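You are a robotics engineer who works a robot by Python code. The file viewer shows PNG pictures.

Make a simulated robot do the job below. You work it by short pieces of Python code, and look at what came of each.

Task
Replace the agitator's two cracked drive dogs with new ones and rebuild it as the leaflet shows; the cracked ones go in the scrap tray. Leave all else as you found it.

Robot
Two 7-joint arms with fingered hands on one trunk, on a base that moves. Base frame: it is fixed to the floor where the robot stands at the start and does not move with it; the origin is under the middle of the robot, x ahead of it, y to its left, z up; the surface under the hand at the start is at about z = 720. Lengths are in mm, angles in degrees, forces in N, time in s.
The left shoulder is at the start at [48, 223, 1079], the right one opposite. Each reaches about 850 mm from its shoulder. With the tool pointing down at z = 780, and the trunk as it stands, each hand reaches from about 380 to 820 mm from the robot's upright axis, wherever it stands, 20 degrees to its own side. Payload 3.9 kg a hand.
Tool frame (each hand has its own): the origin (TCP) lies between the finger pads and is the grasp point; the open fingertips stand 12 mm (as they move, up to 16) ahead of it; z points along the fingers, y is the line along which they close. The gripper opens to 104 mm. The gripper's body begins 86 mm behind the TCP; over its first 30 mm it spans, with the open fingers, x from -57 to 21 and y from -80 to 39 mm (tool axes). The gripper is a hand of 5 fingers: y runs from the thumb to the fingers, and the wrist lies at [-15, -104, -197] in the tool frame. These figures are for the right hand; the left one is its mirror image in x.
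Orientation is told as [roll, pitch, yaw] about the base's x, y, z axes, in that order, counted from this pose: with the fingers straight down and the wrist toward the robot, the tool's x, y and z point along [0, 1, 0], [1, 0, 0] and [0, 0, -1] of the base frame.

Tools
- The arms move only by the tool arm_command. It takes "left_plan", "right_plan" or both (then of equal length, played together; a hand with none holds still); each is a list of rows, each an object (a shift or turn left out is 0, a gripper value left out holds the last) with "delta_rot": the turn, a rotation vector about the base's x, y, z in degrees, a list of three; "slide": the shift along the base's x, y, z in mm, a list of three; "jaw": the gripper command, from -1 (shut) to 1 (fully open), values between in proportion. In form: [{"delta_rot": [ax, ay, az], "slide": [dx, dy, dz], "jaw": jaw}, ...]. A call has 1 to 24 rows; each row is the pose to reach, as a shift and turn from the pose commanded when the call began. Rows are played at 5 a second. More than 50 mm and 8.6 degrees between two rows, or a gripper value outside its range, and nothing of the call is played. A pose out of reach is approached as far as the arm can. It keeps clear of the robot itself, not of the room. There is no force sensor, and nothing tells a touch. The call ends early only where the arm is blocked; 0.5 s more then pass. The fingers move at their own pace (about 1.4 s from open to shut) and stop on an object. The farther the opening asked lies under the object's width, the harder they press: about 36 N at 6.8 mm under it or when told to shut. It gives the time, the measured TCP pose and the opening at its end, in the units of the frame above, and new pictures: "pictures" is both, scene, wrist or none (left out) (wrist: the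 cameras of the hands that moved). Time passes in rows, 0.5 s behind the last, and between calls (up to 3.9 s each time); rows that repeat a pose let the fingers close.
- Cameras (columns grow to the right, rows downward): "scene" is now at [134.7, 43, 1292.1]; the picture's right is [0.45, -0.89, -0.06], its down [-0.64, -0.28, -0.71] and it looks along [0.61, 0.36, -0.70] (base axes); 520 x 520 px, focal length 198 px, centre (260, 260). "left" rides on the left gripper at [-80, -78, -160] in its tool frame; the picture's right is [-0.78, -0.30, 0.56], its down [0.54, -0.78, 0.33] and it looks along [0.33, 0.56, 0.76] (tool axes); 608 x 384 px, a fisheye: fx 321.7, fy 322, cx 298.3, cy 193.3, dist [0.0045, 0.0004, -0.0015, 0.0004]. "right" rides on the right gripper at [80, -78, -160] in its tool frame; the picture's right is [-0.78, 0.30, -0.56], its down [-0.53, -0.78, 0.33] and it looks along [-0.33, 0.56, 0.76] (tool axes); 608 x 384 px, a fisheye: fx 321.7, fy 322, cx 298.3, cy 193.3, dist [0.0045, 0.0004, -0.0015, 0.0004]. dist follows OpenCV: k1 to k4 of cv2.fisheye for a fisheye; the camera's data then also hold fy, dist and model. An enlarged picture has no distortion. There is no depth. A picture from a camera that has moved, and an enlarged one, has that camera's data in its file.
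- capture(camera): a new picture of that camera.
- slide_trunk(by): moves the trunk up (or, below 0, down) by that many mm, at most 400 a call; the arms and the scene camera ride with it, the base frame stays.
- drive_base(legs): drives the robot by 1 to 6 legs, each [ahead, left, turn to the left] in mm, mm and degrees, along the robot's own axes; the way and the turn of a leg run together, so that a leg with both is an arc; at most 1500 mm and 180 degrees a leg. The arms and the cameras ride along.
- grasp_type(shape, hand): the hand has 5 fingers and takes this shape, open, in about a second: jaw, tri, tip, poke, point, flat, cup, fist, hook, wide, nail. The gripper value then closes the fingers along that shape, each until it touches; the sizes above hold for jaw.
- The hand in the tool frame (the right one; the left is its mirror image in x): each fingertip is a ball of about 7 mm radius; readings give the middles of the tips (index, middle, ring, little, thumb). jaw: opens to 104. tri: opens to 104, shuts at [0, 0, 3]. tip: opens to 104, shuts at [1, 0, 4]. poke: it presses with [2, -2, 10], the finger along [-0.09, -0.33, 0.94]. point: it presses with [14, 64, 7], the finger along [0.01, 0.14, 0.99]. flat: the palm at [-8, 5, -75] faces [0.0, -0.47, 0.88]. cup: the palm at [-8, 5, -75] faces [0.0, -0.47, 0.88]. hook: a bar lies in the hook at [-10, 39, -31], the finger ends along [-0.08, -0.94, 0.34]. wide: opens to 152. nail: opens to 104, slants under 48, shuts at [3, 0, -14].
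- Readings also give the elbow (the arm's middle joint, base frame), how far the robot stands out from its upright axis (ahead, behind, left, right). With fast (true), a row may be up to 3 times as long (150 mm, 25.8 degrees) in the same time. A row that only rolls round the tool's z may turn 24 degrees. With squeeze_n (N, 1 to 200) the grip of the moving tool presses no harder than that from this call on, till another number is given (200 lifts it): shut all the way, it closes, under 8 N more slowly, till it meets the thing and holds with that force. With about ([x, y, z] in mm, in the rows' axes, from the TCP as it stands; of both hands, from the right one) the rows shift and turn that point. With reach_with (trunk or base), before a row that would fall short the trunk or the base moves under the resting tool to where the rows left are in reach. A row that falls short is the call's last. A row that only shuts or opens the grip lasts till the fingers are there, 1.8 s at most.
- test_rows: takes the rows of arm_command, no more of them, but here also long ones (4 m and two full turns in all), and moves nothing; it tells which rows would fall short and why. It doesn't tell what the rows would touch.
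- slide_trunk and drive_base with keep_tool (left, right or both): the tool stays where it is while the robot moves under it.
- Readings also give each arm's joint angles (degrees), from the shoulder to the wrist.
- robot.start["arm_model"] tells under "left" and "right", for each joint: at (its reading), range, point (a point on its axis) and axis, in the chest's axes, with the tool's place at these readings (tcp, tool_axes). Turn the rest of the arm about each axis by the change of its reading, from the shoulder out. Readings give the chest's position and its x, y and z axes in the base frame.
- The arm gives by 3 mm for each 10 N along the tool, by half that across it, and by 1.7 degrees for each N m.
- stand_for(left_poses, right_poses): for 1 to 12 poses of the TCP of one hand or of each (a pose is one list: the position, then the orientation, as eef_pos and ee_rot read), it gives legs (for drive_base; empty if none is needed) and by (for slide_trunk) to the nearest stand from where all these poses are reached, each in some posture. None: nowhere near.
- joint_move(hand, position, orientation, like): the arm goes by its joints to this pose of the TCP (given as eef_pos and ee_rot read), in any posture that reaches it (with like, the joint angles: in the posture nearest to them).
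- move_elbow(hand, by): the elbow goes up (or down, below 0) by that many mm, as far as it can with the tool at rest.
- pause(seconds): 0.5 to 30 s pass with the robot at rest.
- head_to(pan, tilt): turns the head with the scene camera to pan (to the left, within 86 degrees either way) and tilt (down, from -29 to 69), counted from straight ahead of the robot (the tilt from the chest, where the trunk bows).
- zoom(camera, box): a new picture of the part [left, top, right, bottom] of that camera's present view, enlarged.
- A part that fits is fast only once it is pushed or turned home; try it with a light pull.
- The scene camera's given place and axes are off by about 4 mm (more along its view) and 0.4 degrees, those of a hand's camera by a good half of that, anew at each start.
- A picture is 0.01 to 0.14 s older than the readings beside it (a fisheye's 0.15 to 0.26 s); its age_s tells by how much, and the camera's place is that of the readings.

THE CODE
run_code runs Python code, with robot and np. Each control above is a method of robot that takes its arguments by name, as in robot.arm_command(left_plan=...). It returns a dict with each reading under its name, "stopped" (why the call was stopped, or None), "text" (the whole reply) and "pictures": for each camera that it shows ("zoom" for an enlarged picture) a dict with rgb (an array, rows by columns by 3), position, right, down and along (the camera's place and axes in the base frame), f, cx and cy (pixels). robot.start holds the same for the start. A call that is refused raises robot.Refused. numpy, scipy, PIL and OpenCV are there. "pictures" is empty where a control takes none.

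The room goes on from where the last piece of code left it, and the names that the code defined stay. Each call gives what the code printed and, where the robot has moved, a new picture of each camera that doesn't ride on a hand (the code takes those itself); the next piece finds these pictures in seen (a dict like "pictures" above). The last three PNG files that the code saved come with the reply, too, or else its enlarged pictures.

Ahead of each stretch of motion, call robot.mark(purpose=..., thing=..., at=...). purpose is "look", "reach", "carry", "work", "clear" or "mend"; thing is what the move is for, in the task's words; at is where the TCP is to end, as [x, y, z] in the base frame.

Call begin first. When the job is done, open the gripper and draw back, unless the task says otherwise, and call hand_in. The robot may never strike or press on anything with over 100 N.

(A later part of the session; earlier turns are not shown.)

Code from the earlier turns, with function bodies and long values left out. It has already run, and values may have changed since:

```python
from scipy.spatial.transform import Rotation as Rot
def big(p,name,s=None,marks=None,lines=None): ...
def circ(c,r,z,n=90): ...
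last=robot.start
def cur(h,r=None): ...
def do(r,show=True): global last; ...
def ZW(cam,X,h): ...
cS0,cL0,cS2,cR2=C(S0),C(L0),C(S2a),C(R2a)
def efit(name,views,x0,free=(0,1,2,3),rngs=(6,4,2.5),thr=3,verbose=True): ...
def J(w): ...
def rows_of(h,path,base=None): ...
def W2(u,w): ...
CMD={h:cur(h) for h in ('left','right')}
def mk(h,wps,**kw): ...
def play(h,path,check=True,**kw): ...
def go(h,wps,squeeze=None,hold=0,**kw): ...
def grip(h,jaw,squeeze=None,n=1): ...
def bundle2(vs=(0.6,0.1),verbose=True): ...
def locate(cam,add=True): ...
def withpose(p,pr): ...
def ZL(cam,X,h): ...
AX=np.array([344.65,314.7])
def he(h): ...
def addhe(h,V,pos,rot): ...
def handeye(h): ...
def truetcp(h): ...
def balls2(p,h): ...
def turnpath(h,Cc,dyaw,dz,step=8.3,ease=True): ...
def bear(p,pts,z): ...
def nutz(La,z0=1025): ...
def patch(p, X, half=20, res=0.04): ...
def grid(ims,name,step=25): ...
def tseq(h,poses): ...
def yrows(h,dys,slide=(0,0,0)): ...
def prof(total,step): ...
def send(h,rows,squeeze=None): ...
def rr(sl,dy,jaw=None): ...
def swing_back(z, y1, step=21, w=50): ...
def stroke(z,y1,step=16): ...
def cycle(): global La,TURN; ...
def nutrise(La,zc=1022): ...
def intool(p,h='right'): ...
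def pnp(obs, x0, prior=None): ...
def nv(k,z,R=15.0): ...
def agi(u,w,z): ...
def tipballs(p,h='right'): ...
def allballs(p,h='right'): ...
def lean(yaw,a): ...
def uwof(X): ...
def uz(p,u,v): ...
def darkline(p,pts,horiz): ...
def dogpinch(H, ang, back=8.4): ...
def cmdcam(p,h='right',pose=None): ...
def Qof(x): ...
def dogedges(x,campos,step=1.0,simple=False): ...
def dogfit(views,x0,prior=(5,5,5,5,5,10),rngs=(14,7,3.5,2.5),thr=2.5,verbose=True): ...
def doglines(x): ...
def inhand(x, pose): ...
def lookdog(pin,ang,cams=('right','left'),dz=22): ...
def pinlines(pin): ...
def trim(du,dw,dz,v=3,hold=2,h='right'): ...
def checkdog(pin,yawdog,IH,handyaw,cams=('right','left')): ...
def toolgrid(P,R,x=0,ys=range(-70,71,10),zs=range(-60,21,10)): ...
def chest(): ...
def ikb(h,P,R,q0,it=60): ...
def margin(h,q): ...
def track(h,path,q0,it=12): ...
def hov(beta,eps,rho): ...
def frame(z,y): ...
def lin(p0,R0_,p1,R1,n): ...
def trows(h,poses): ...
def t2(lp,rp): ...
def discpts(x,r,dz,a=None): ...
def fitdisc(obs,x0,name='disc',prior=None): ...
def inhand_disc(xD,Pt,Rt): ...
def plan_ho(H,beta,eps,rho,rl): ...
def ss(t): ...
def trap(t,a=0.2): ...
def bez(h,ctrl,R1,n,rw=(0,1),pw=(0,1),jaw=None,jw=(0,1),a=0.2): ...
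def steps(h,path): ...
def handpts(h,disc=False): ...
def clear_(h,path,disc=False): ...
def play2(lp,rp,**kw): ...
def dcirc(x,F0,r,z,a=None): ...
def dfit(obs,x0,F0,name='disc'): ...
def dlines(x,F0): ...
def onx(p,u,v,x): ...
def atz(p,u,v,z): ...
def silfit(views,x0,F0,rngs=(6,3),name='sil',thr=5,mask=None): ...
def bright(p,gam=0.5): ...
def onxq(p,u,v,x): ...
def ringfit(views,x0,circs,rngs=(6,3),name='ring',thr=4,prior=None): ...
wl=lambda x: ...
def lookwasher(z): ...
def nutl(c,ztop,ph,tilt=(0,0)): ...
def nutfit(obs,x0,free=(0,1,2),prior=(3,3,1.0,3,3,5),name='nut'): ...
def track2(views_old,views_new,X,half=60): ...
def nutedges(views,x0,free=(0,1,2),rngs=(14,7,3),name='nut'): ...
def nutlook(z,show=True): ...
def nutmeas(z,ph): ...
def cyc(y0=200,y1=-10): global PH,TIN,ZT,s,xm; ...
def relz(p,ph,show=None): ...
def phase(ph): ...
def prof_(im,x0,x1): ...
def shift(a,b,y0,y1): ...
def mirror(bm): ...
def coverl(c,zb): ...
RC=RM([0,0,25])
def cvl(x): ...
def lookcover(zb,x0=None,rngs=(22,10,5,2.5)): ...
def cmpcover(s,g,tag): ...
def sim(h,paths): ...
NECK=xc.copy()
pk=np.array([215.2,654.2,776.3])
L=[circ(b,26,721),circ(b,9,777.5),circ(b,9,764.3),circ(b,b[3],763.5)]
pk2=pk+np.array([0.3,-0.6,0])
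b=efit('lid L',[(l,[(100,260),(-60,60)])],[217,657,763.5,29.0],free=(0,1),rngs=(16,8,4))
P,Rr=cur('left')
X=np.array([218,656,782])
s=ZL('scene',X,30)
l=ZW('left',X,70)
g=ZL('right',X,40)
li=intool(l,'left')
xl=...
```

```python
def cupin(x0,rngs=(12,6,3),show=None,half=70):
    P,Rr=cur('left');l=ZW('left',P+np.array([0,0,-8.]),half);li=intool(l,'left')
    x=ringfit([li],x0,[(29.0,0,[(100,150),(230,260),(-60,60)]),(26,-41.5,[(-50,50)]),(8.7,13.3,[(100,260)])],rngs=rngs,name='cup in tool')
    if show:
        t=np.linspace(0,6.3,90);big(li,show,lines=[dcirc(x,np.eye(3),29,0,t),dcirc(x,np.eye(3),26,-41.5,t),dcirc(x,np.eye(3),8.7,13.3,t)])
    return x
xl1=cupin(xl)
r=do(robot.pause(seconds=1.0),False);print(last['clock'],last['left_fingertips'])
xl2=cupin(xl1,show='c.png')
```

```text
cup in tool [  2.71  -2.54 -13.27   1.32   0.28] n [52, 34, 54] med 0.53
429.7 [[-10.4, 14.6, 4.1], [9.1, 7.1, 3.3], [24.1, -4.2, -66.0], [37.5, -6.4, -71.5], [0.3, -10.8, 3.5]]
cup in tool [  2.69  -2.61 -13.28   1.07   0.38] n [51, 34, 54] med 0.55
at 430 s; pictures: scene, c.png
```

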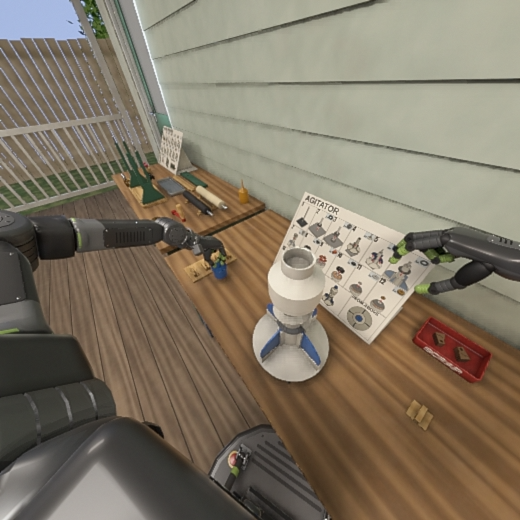

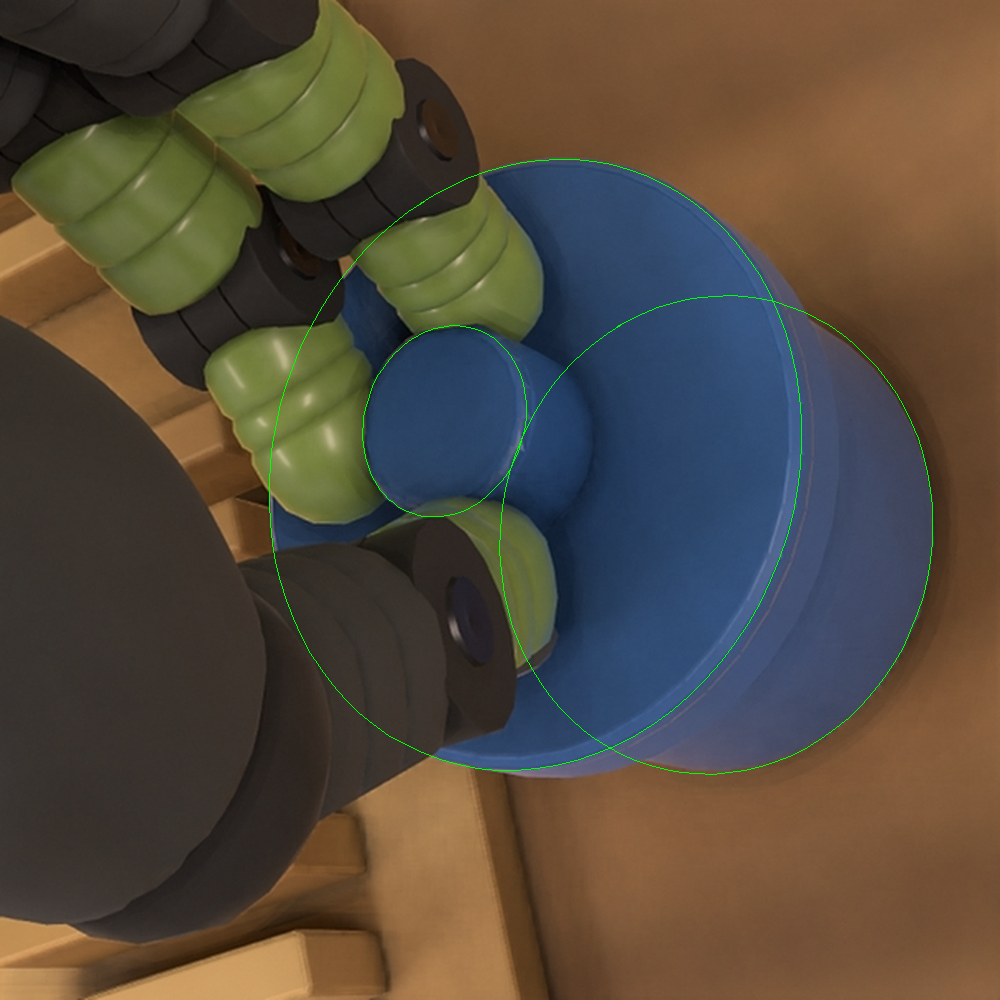

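```python
FU=np.eye(3)
bot=dcirc(xl2,FU,0,-42.5,np.array([0.]))[0];print('bottom in tool-like frame',bot)
Rz25=Rot.from_euler('z',25,degrees=True).as_matrix()
off=Rz25@bot;print('offset base',off)
tgt=np.array([344.2,314.9,1072.])-off
cmdp=tgt-np.array([2.5,-1.0,0]);print(tgt,cmdp)
pc=mk('left',[dict(p=np.array([217,650,870.]),R=RC,b=60),dict(p=np.array([275,500,1130.]),R=RC,b=110),dict(p=np.array([cmdp[0],cmdp[1],1156.]),R=RC,b=30),dict(p=cmdp,R=RC,v=14)],v=40,v0=10,v1=5,acc=10)
for p,R,j in pc:
    c=p+off;rho=np.hypot(*(c[:2]-AX));print(p.round(1),'rho',rho.round(0),'bottom',c[2].round(0))
print(robot.test_rows(left_plan=rows_of('left',pc[:24],CMD['left']))['text'][:300])
```

```text
bottom in tool-like frame [  2.41  -1.82 -55.77]
offset base [  2.96  -0.63 -55.77]
[ 341.24  315.53 1127.77] [ 338.74  316.53 1127.77]
[215.8 653.  803.5] rho 360.0 bottom 748.0
[216.4 651.4 826.8] rho 359.0 bottom 771.0
[218.6 645.7 858.7] rho 353.0 bottom 803.0
[223.3 633.7 894.7] rho 340.0 bottom 839.0
[230.  616.4 928.2] rho 321.0 bottom 872.0
[237.3 597.6 960.9] rho 301.0 bottom 905.0
[244.5 578.8 993.5] rho 281.0 bottom 938.0
[ 251.8  559.9 1026.1] rho 261.0 bottom 970.0
[ 259.2  540.8 1058.5] rho 240.0 bottom 1003.0
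[ 267.9  517.7 1087.8] rho 215.0 bottom 1032.0
[ 278.1  489.8 1111.9] rho 186.0 bottom 1056.0
[ 289.5  457.8 1129.5] rho 152.0 bottom 1074.0
[ 301.7  423.1 1140.4] rho 115.0 bottom 1085.0
[ 314.1  387.3 1146. ] rho 77.0 bottom 1090.0
[ 326.   353.2 1150.8] rho 41.0 bottom 1095.0
[ 335.   327.3 1151.3] rho 14.0 bottom 1096.0
[ 338.5  317.2 1137.1] rho 4.0 bottom 1081.0
[ 338.7  316.5 1127.8] rho 3.0 bottom 1072.0
every row is in reach
left fingertips at the last pose, as now bent (base frame): [[358.0, 314.0, 1124.0], [343.0, 328.0, 1125.0], [326.0, 338.0, 1194.0], [319.0, 348.0, 1200.0], [330.0, 313.0, 1125.0]]
at 430 s; pictures: scene
```

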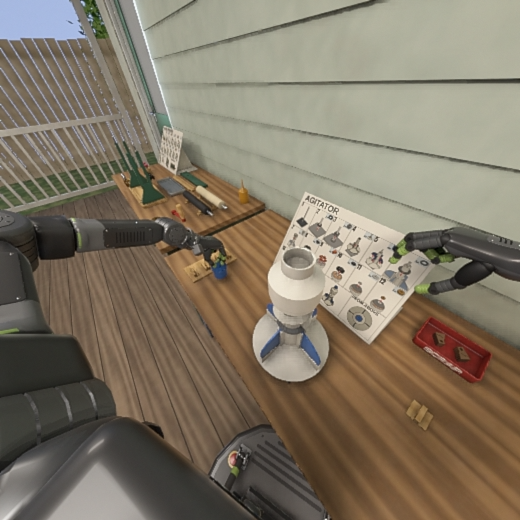

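```python
robot.mark(purpose='carry',thing='cup with lid',at=[340,316,1097])
play('left',pc+[pc[-1]])
print(last['left_fingertips'])
xl3=cupin(xl2,show='c.png',half=80)
t=np.linspace(0,6.3,90)
def cupl(x): return [dcirc(x,FU,29,0,t),dcirc(x,FU,26,-41.5,t),dcirc(x,FU,8.7,13.3,t)]
X=np.array([*AX,1085]);s=ZL('scene',X,40);g=ZL('right',X,70)
x0=np.r_[344.2,314.9,1114.5,0,0]
big(s,'a.png',lines=cupl(x0)+[circ(NECK,29.7,1064)]);big(g,'b.png',lines=cupl(x0)+[circ(NECK,29.7,1064)])
```

```text
left cmd [ 338.74  316.53 1127.77] [ 0.  0. 25.] | meas-cmd [2.46 0.67 0.73] [0.05 0.13 0.2 ] | w 7.9 q [-10.4, 140.0, 58.1, 121.4, 114.8, -62.2, 55.1] t 434.6 rows 19 stopped None
[[-8.4, 15.2, 3.9], [9.1, 7.1, 3.3], [24.1, -4.2, -66.0], [37.5, -6.4, -71.5], [0.3, -10.8, 3.5]]
cup in tool [  2.9   -2.51 -12.99   0.69   0.69] n [50, 34, 51] med 0.5
loc scene 82 [-0.42 -0.06 -0.46  0.02  0.03 -0.02]
loc right 78 [-0.07  1.01 -1.44  0.06 -0.1  -0.08]
at 435 s; pictures: scene, c.png, a.png, b.png
```

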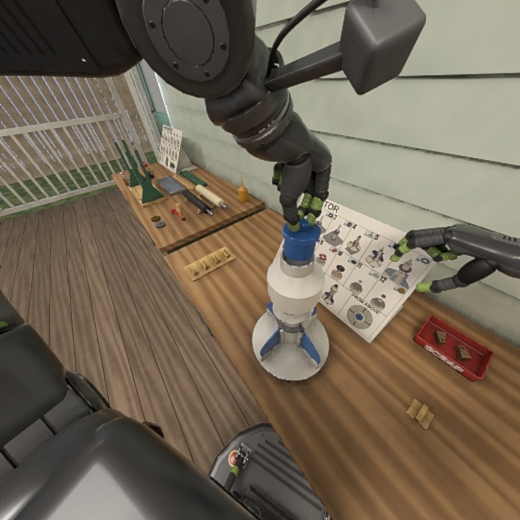

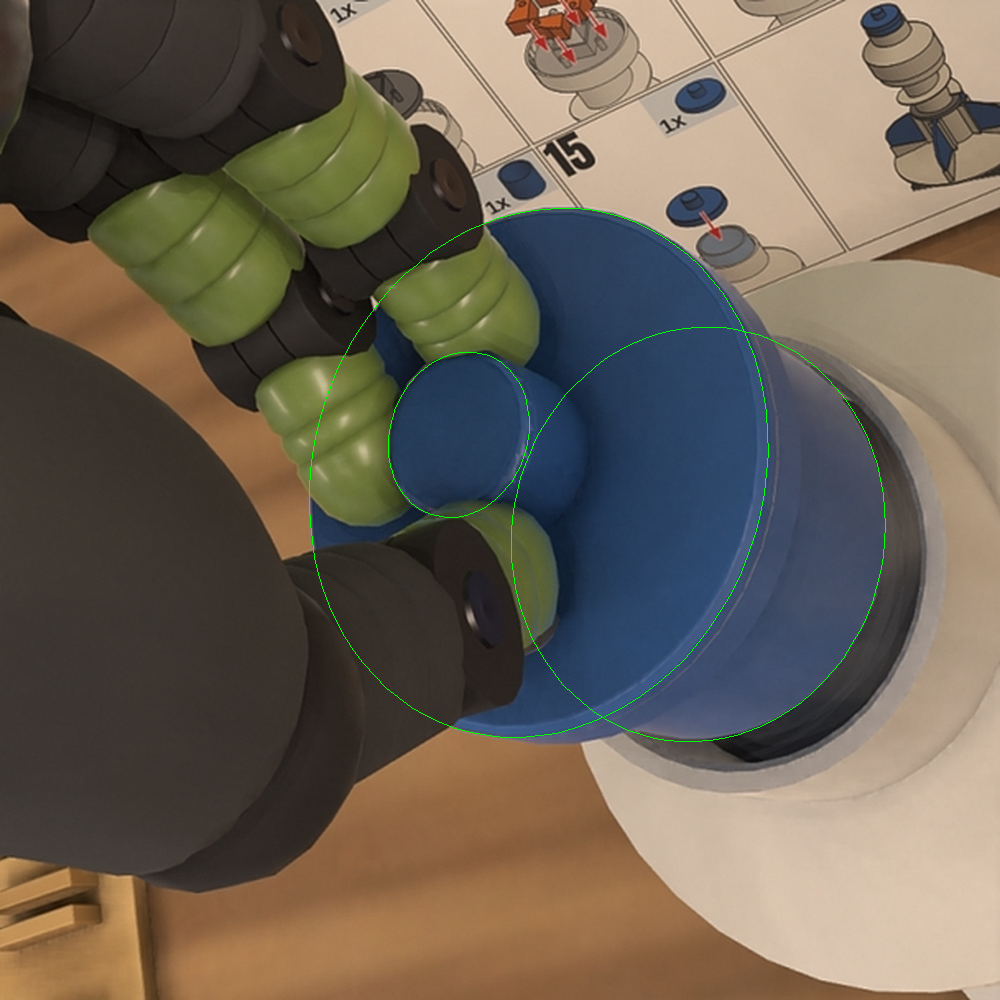

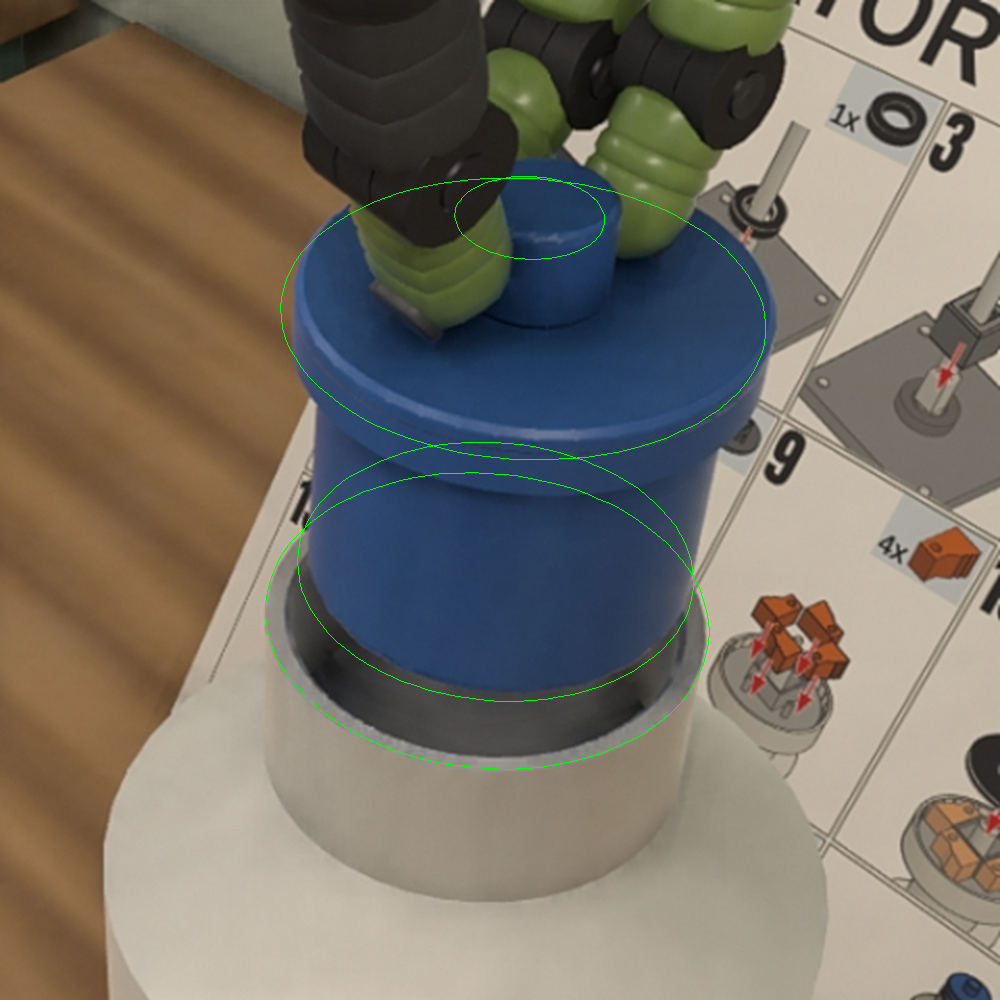

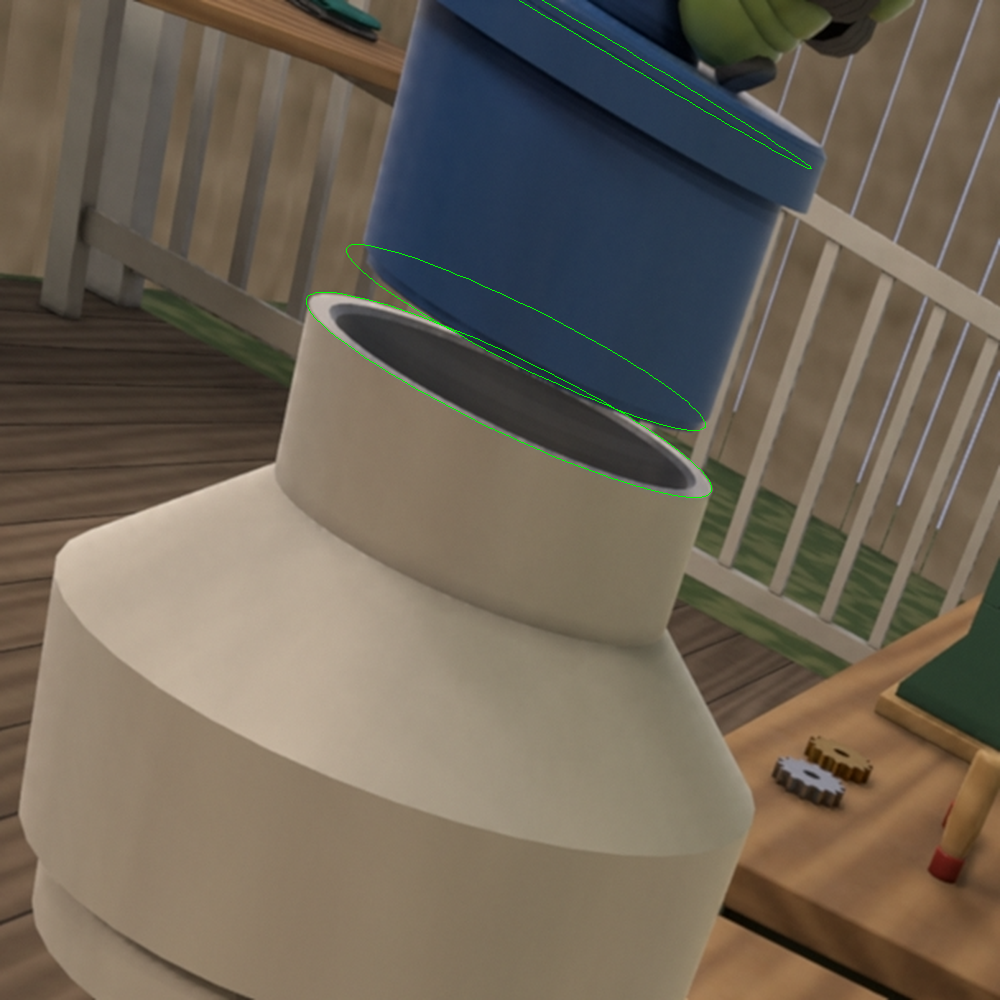

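```python
def lookcup(zl,show=True,rngs=(25,12,6,3),x0=None):
    X=np.array([*AX,min(zl-25,1085)]);s=ZL('scene',X,40);g=ZL('right',X,70);l=ZL('left',X,80)
    x0=np.r_[345.8,314.9,zl,0,0] if x0 is None else x0
    n=efit('neck top',[(s,[(-75,75)]),(g,[(-75,75)]),(l,[(-60,60)])],[*NECK[:2],1064,29.7],free=(0,1,2),rngs=(8,4,2.5))
    circs=[(29.4,-7.6,[(-70,70)])]
    if zl-42>1066: circs.append((25.3,-41.7,[(-60,60)]))
    x=ringfit([s,g,l],x0,circs,rngs=rngs,name='cup',prior=[30,30,30,3,3])
    b=dcirc(x,FU,0,-42,np.array([0.]))[0];print('bottom-neck',b-n[:3],'lid-neck',x[:3]-n[:3])
    if show:
        for p,nm in zip((s,g,l),'abc'): big(p,nm+'.png',lines=[dcirc(x,FU,29.4,-7.6),dcirc(x,FU,25.3,-41.7),circ(n,29.7,n[2])])
    return x,n,(s,g,l)
xu,nk,VV=lookcup(1115.3)
```

```text
loc left 97 [ 0.95 -1.41  1.12  0.07 -0.07  0.02]
neck top [ 344.04  315.54 1064.66   29.7 ] n [17, 45, 41] med px 0.48
cup [ 346.03  315.11 1116.43   -0.17    0.62] n [41, 7, 39, 27, 20, 40] med 0.36
bottom-neck [ 1.54 -0.56  9.77] lid-neck [ 1.99 -0.44 51.77]
at 435 s; pictures: a.png, b.png, c.png
```

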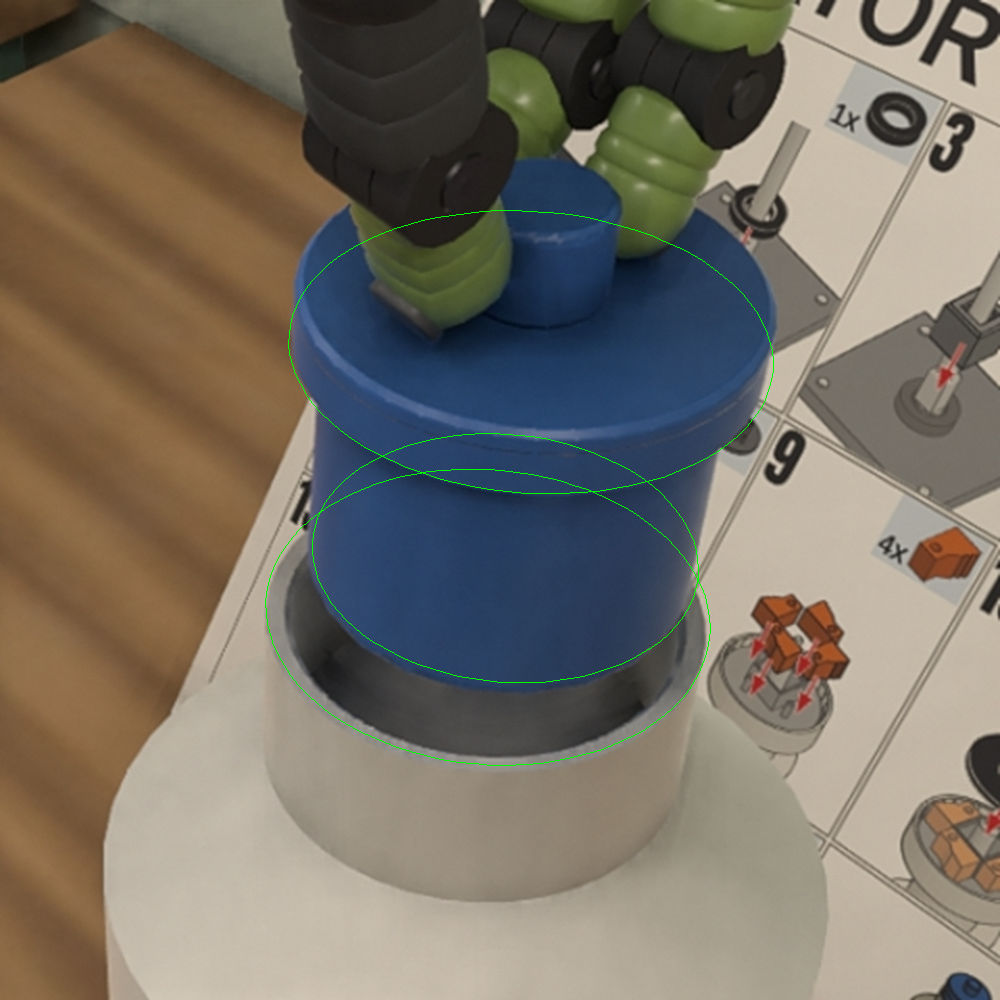

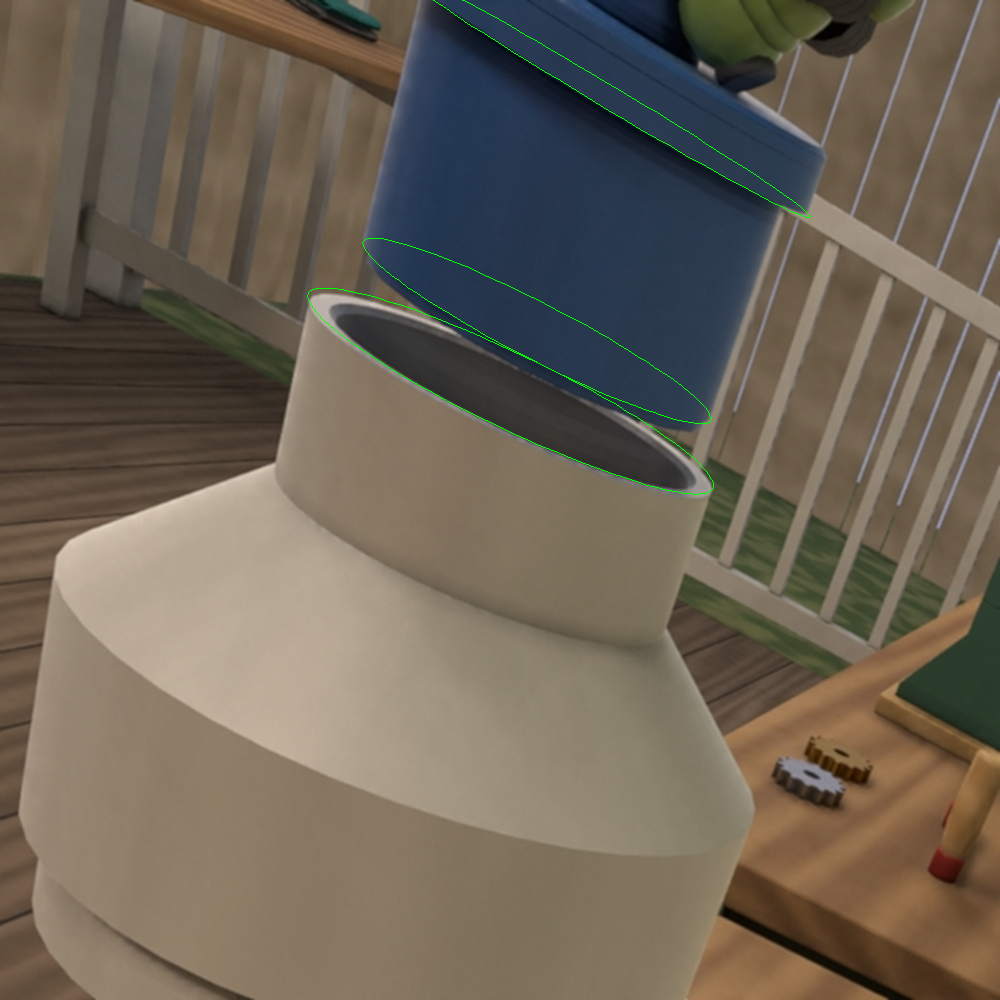

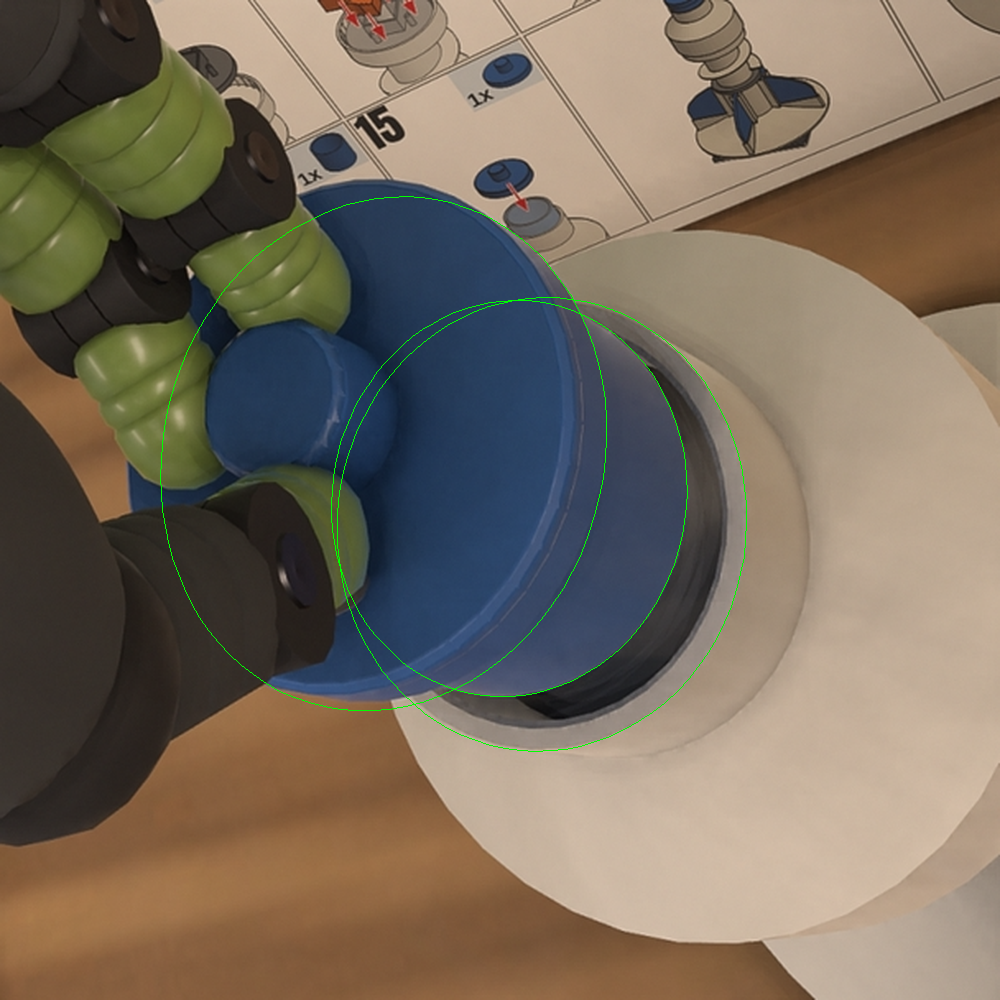

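```python
p1=cmdp+np.array([-0.9,0.4,-6])
play('left',[(cmdp+[-0.9,0.4,-2.5],RC,-1.0),(p1,RC,-1.0),(p1,RC,-1.0)])
xu,nk,VV=lookcup(1110.4,x0=np.r_[344.5,315.4,1110.4,xu[3:]],rngs=(14,8,4))
```

```text
left cmd [ 337.84  316.93 1121.77] [ 0.  0. 25.] | meas-cmd [1.96 1.57 1.53] [0.14 0.18 0.2 ] | w 7.9 q [-10.4, 139.6, 57.5, 122.4, 114.0, -61.6, 55.7] t 435.3 rows 3 stopped None
loc scene 81 [-0.33  0.02 -0.38  0.01  0.02 -0.02]
loc right 78 [-0.14  1.06 -1.45  0.06 -0.1  -0.09]
loc left 99 [ 0.26 -0.85  0.88  0.16 -0.08  0.  ]
neck top [ 343.57  314.96 1064.61   29.7 ] n [51, 42, 41] med px 0.41
cup [ 343.46  315.25 1112.09   -0.14    0.5 ] n [39, 22, 43, 28, 15, 41] med 0.44
bottom-neck [-0.48  0.19  5.48] lid-neck [-0.11  0.29 47.48]
at 435 s; pictures: scene, a.png, b.png, c.png
```

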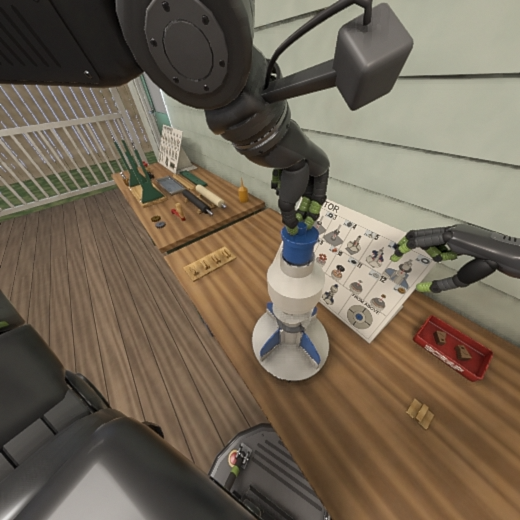

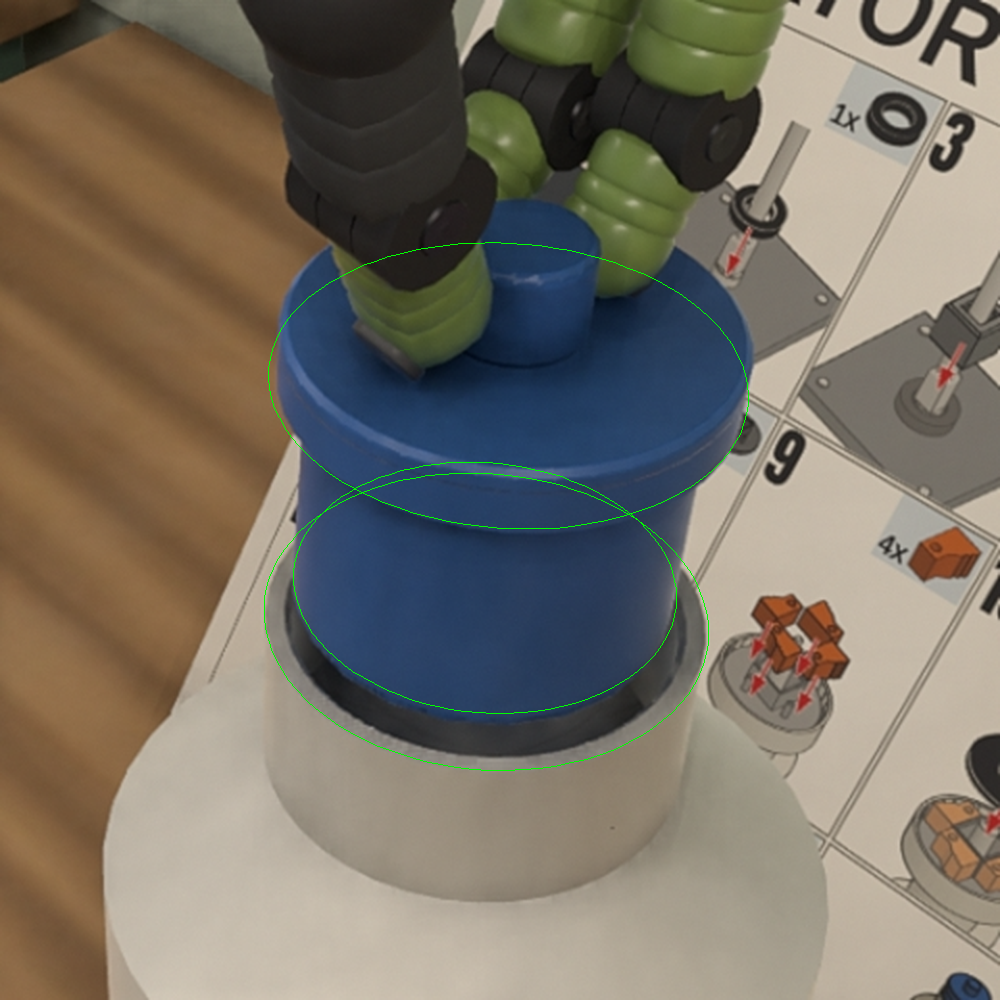

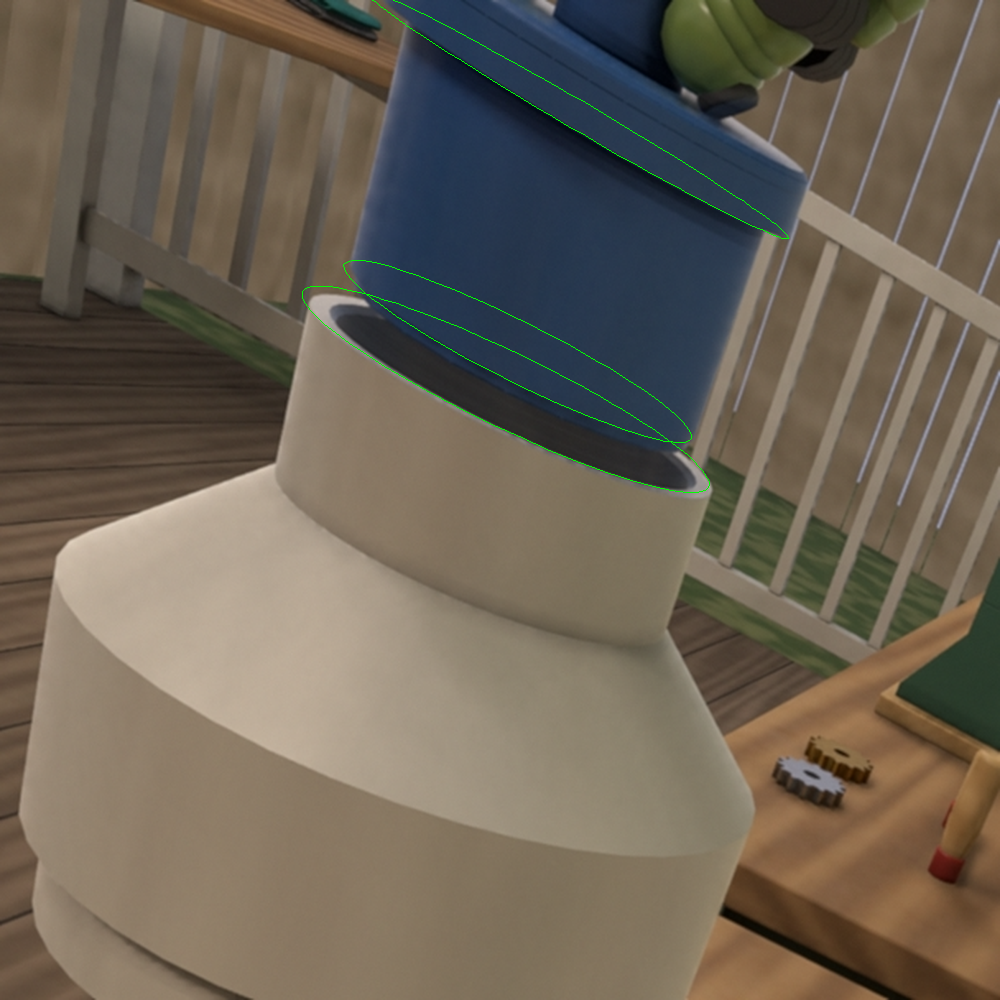

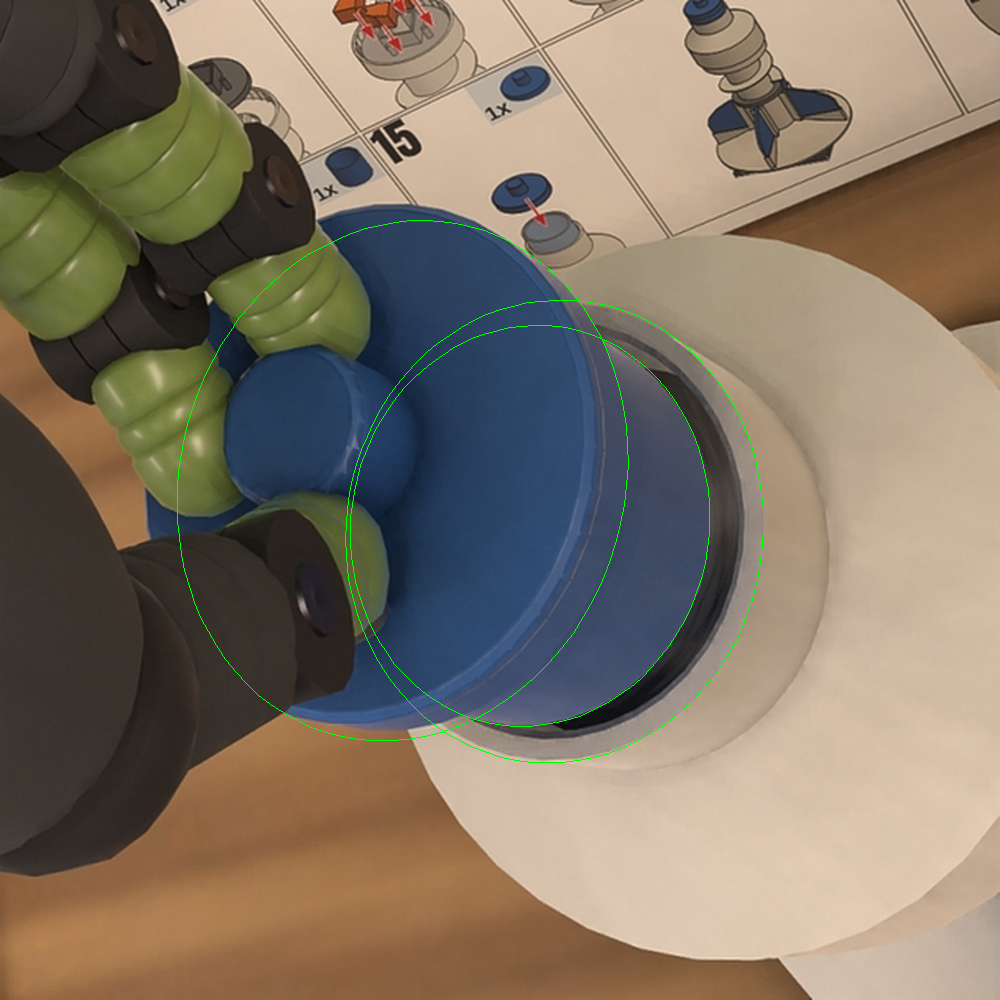

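```python
p2=p1+np.array([0.1,-0.1,-13])
play('left',[(p1+[0,0,-3],RC,-1.0),(p1+[0.05,0,-6],RC,-1.0),(p1+[0.1,-0.1,-9.5],RC,-1.0),(p2,RC,-1.0)])
xu,nk,VV=lookcup(1099.2,x0=np.r_[343.6,315.2,1099.2,xu[3:]],rngs=(14,8,4))
xl4=cupin(xl3,half=80)
```

```text
left cmd [ 337.94  316.83 1108.77] [ 0.  0. 25.] | meas-cmd [1.06 0.97 1.23] [0.14 0.18 0.2 ] | w 6.9 q [-10.7, 139.3, 56.5, 124.5, 112.3, -60.0, 57.4] t 436.3 rows 4 stopped None
loc scene 80 [-0.33  0.1  -0.39  0.    0.02 -0.01]
loc right 78 [-0.16  1.2  -1.39  0.06 -0.11 -0.08]
loc left 99 [ 0.86 -0.23  1.89  0.08  0.16 -0.09]
neck top [ 343.5   315.67 1064.6    29.7 ] n [26, 41, 40] med px 0.45
cup [ 341.38  312.26 1100.6    -1.1     1.94] n [35, 40, 14] med 0.3
bottom-neck [-3.54 -4.22 -5.96] lid-neck [-2.12 -3.41 36.  ]
cup in tool [  3.47  -2.17 -13.84   0.31  -0.61] n [45, 30, 51] med 0.64
at 436 s; pictures: scene, a.png, b.png, c.png
```

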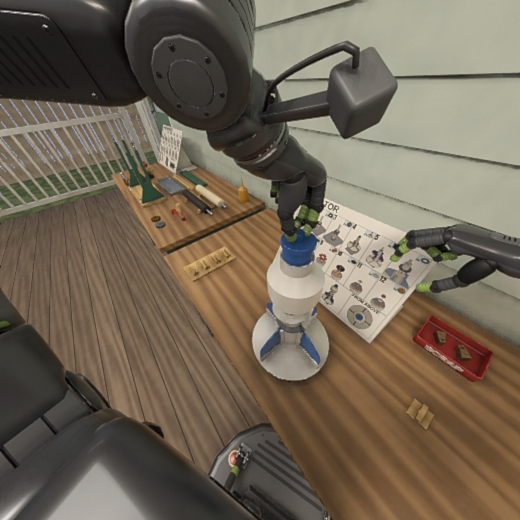

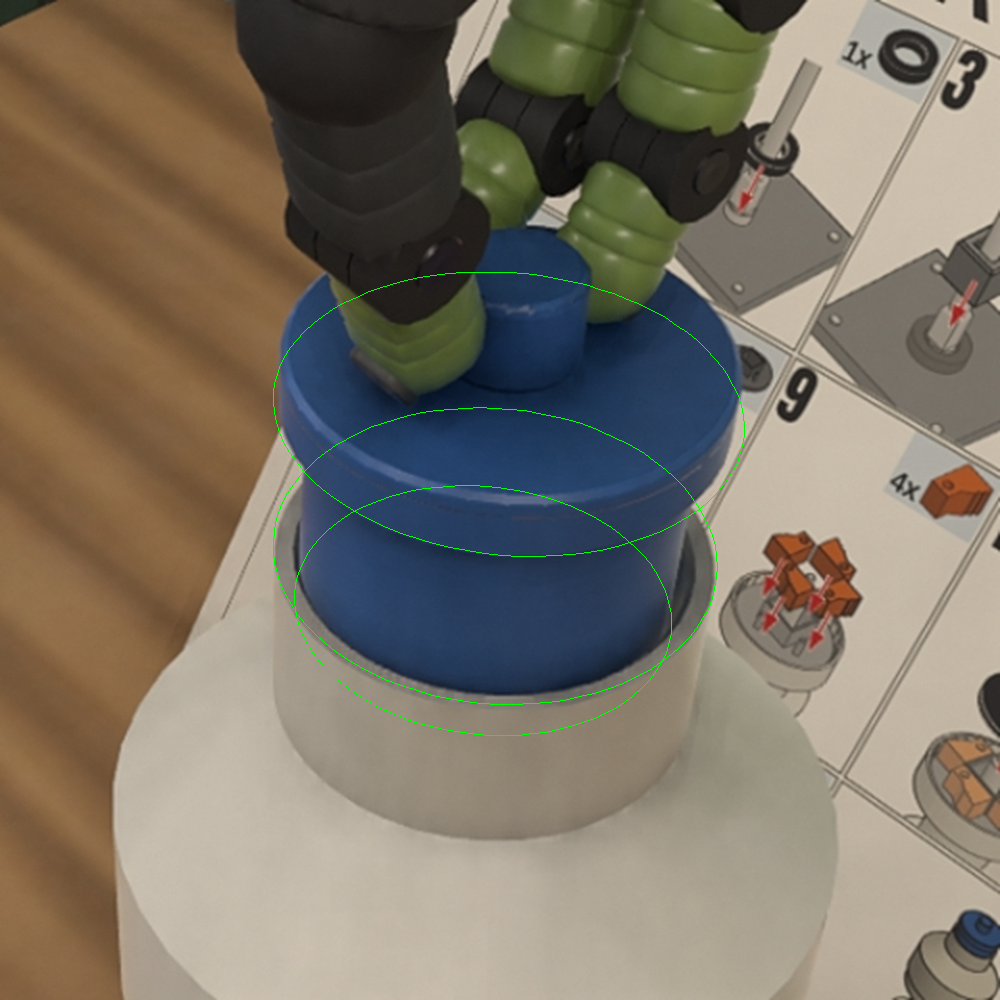

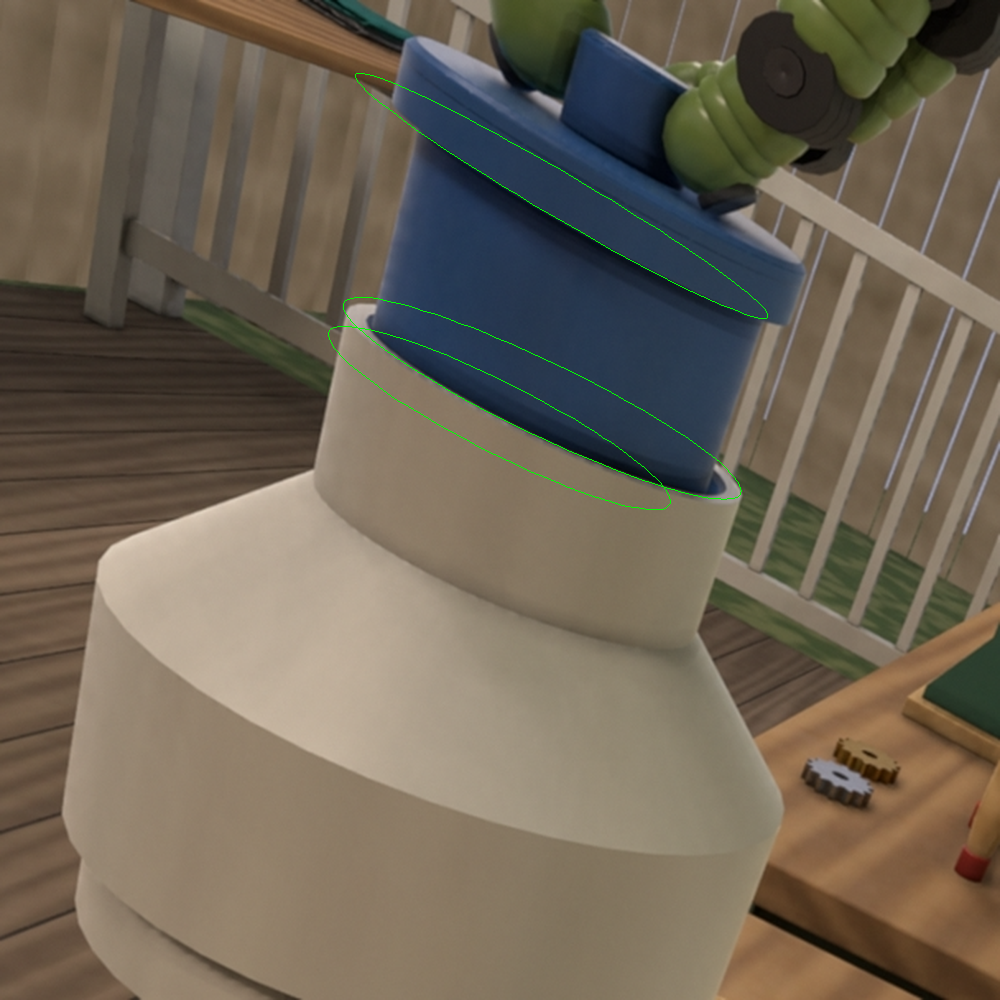

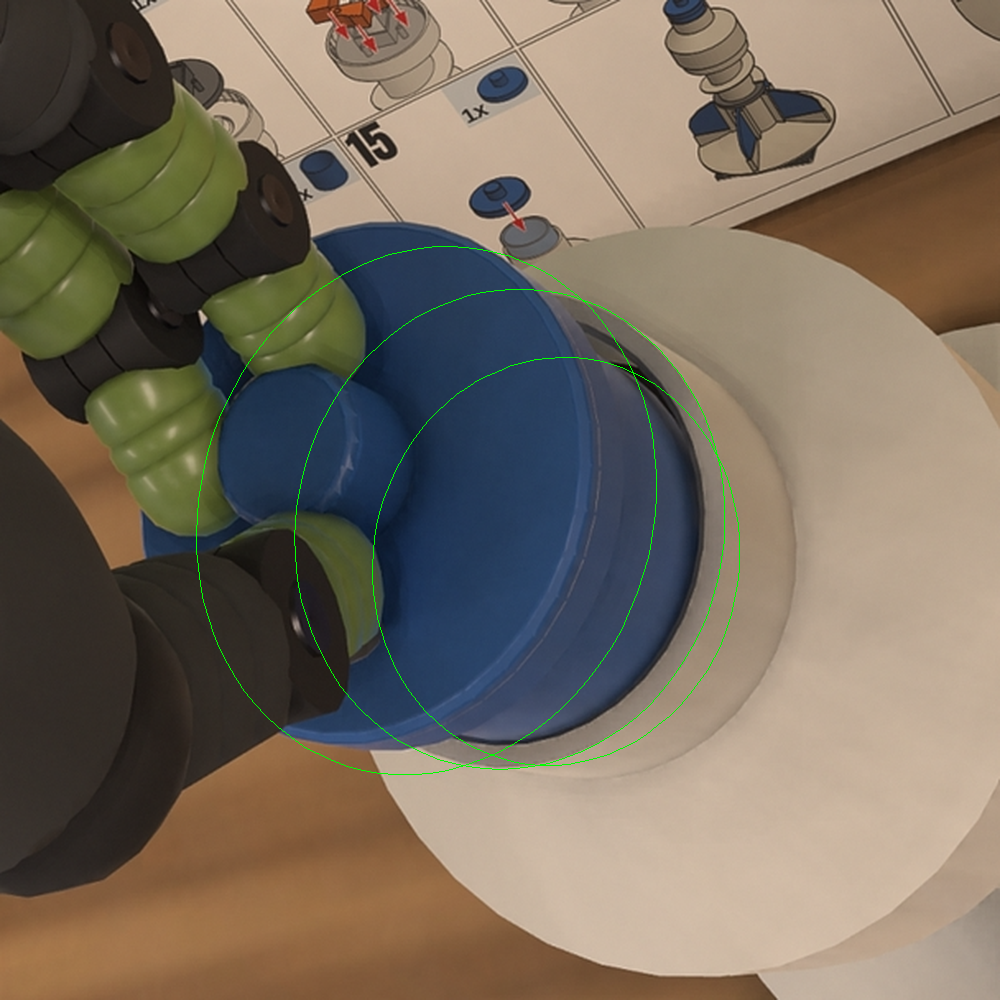

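```python
for p,n in zip((cS2,cR2,cS0),'abc'):
    print(p['position'],p['f'])
    big(p,n+'.png',lines=[circ(AX,29.7,1063.7),circ(AX,29.4,1075.85),circ(AX,8.7,1097.5)])
```

```text
[ 207.37  103.48 1290.64] 1073.1
[ 480.96   79.15 1240.21] 701.9
[ 137.44   43.59 1287.63] 990.5
at 436 s; pictures: a.png, b.png, c.png
```

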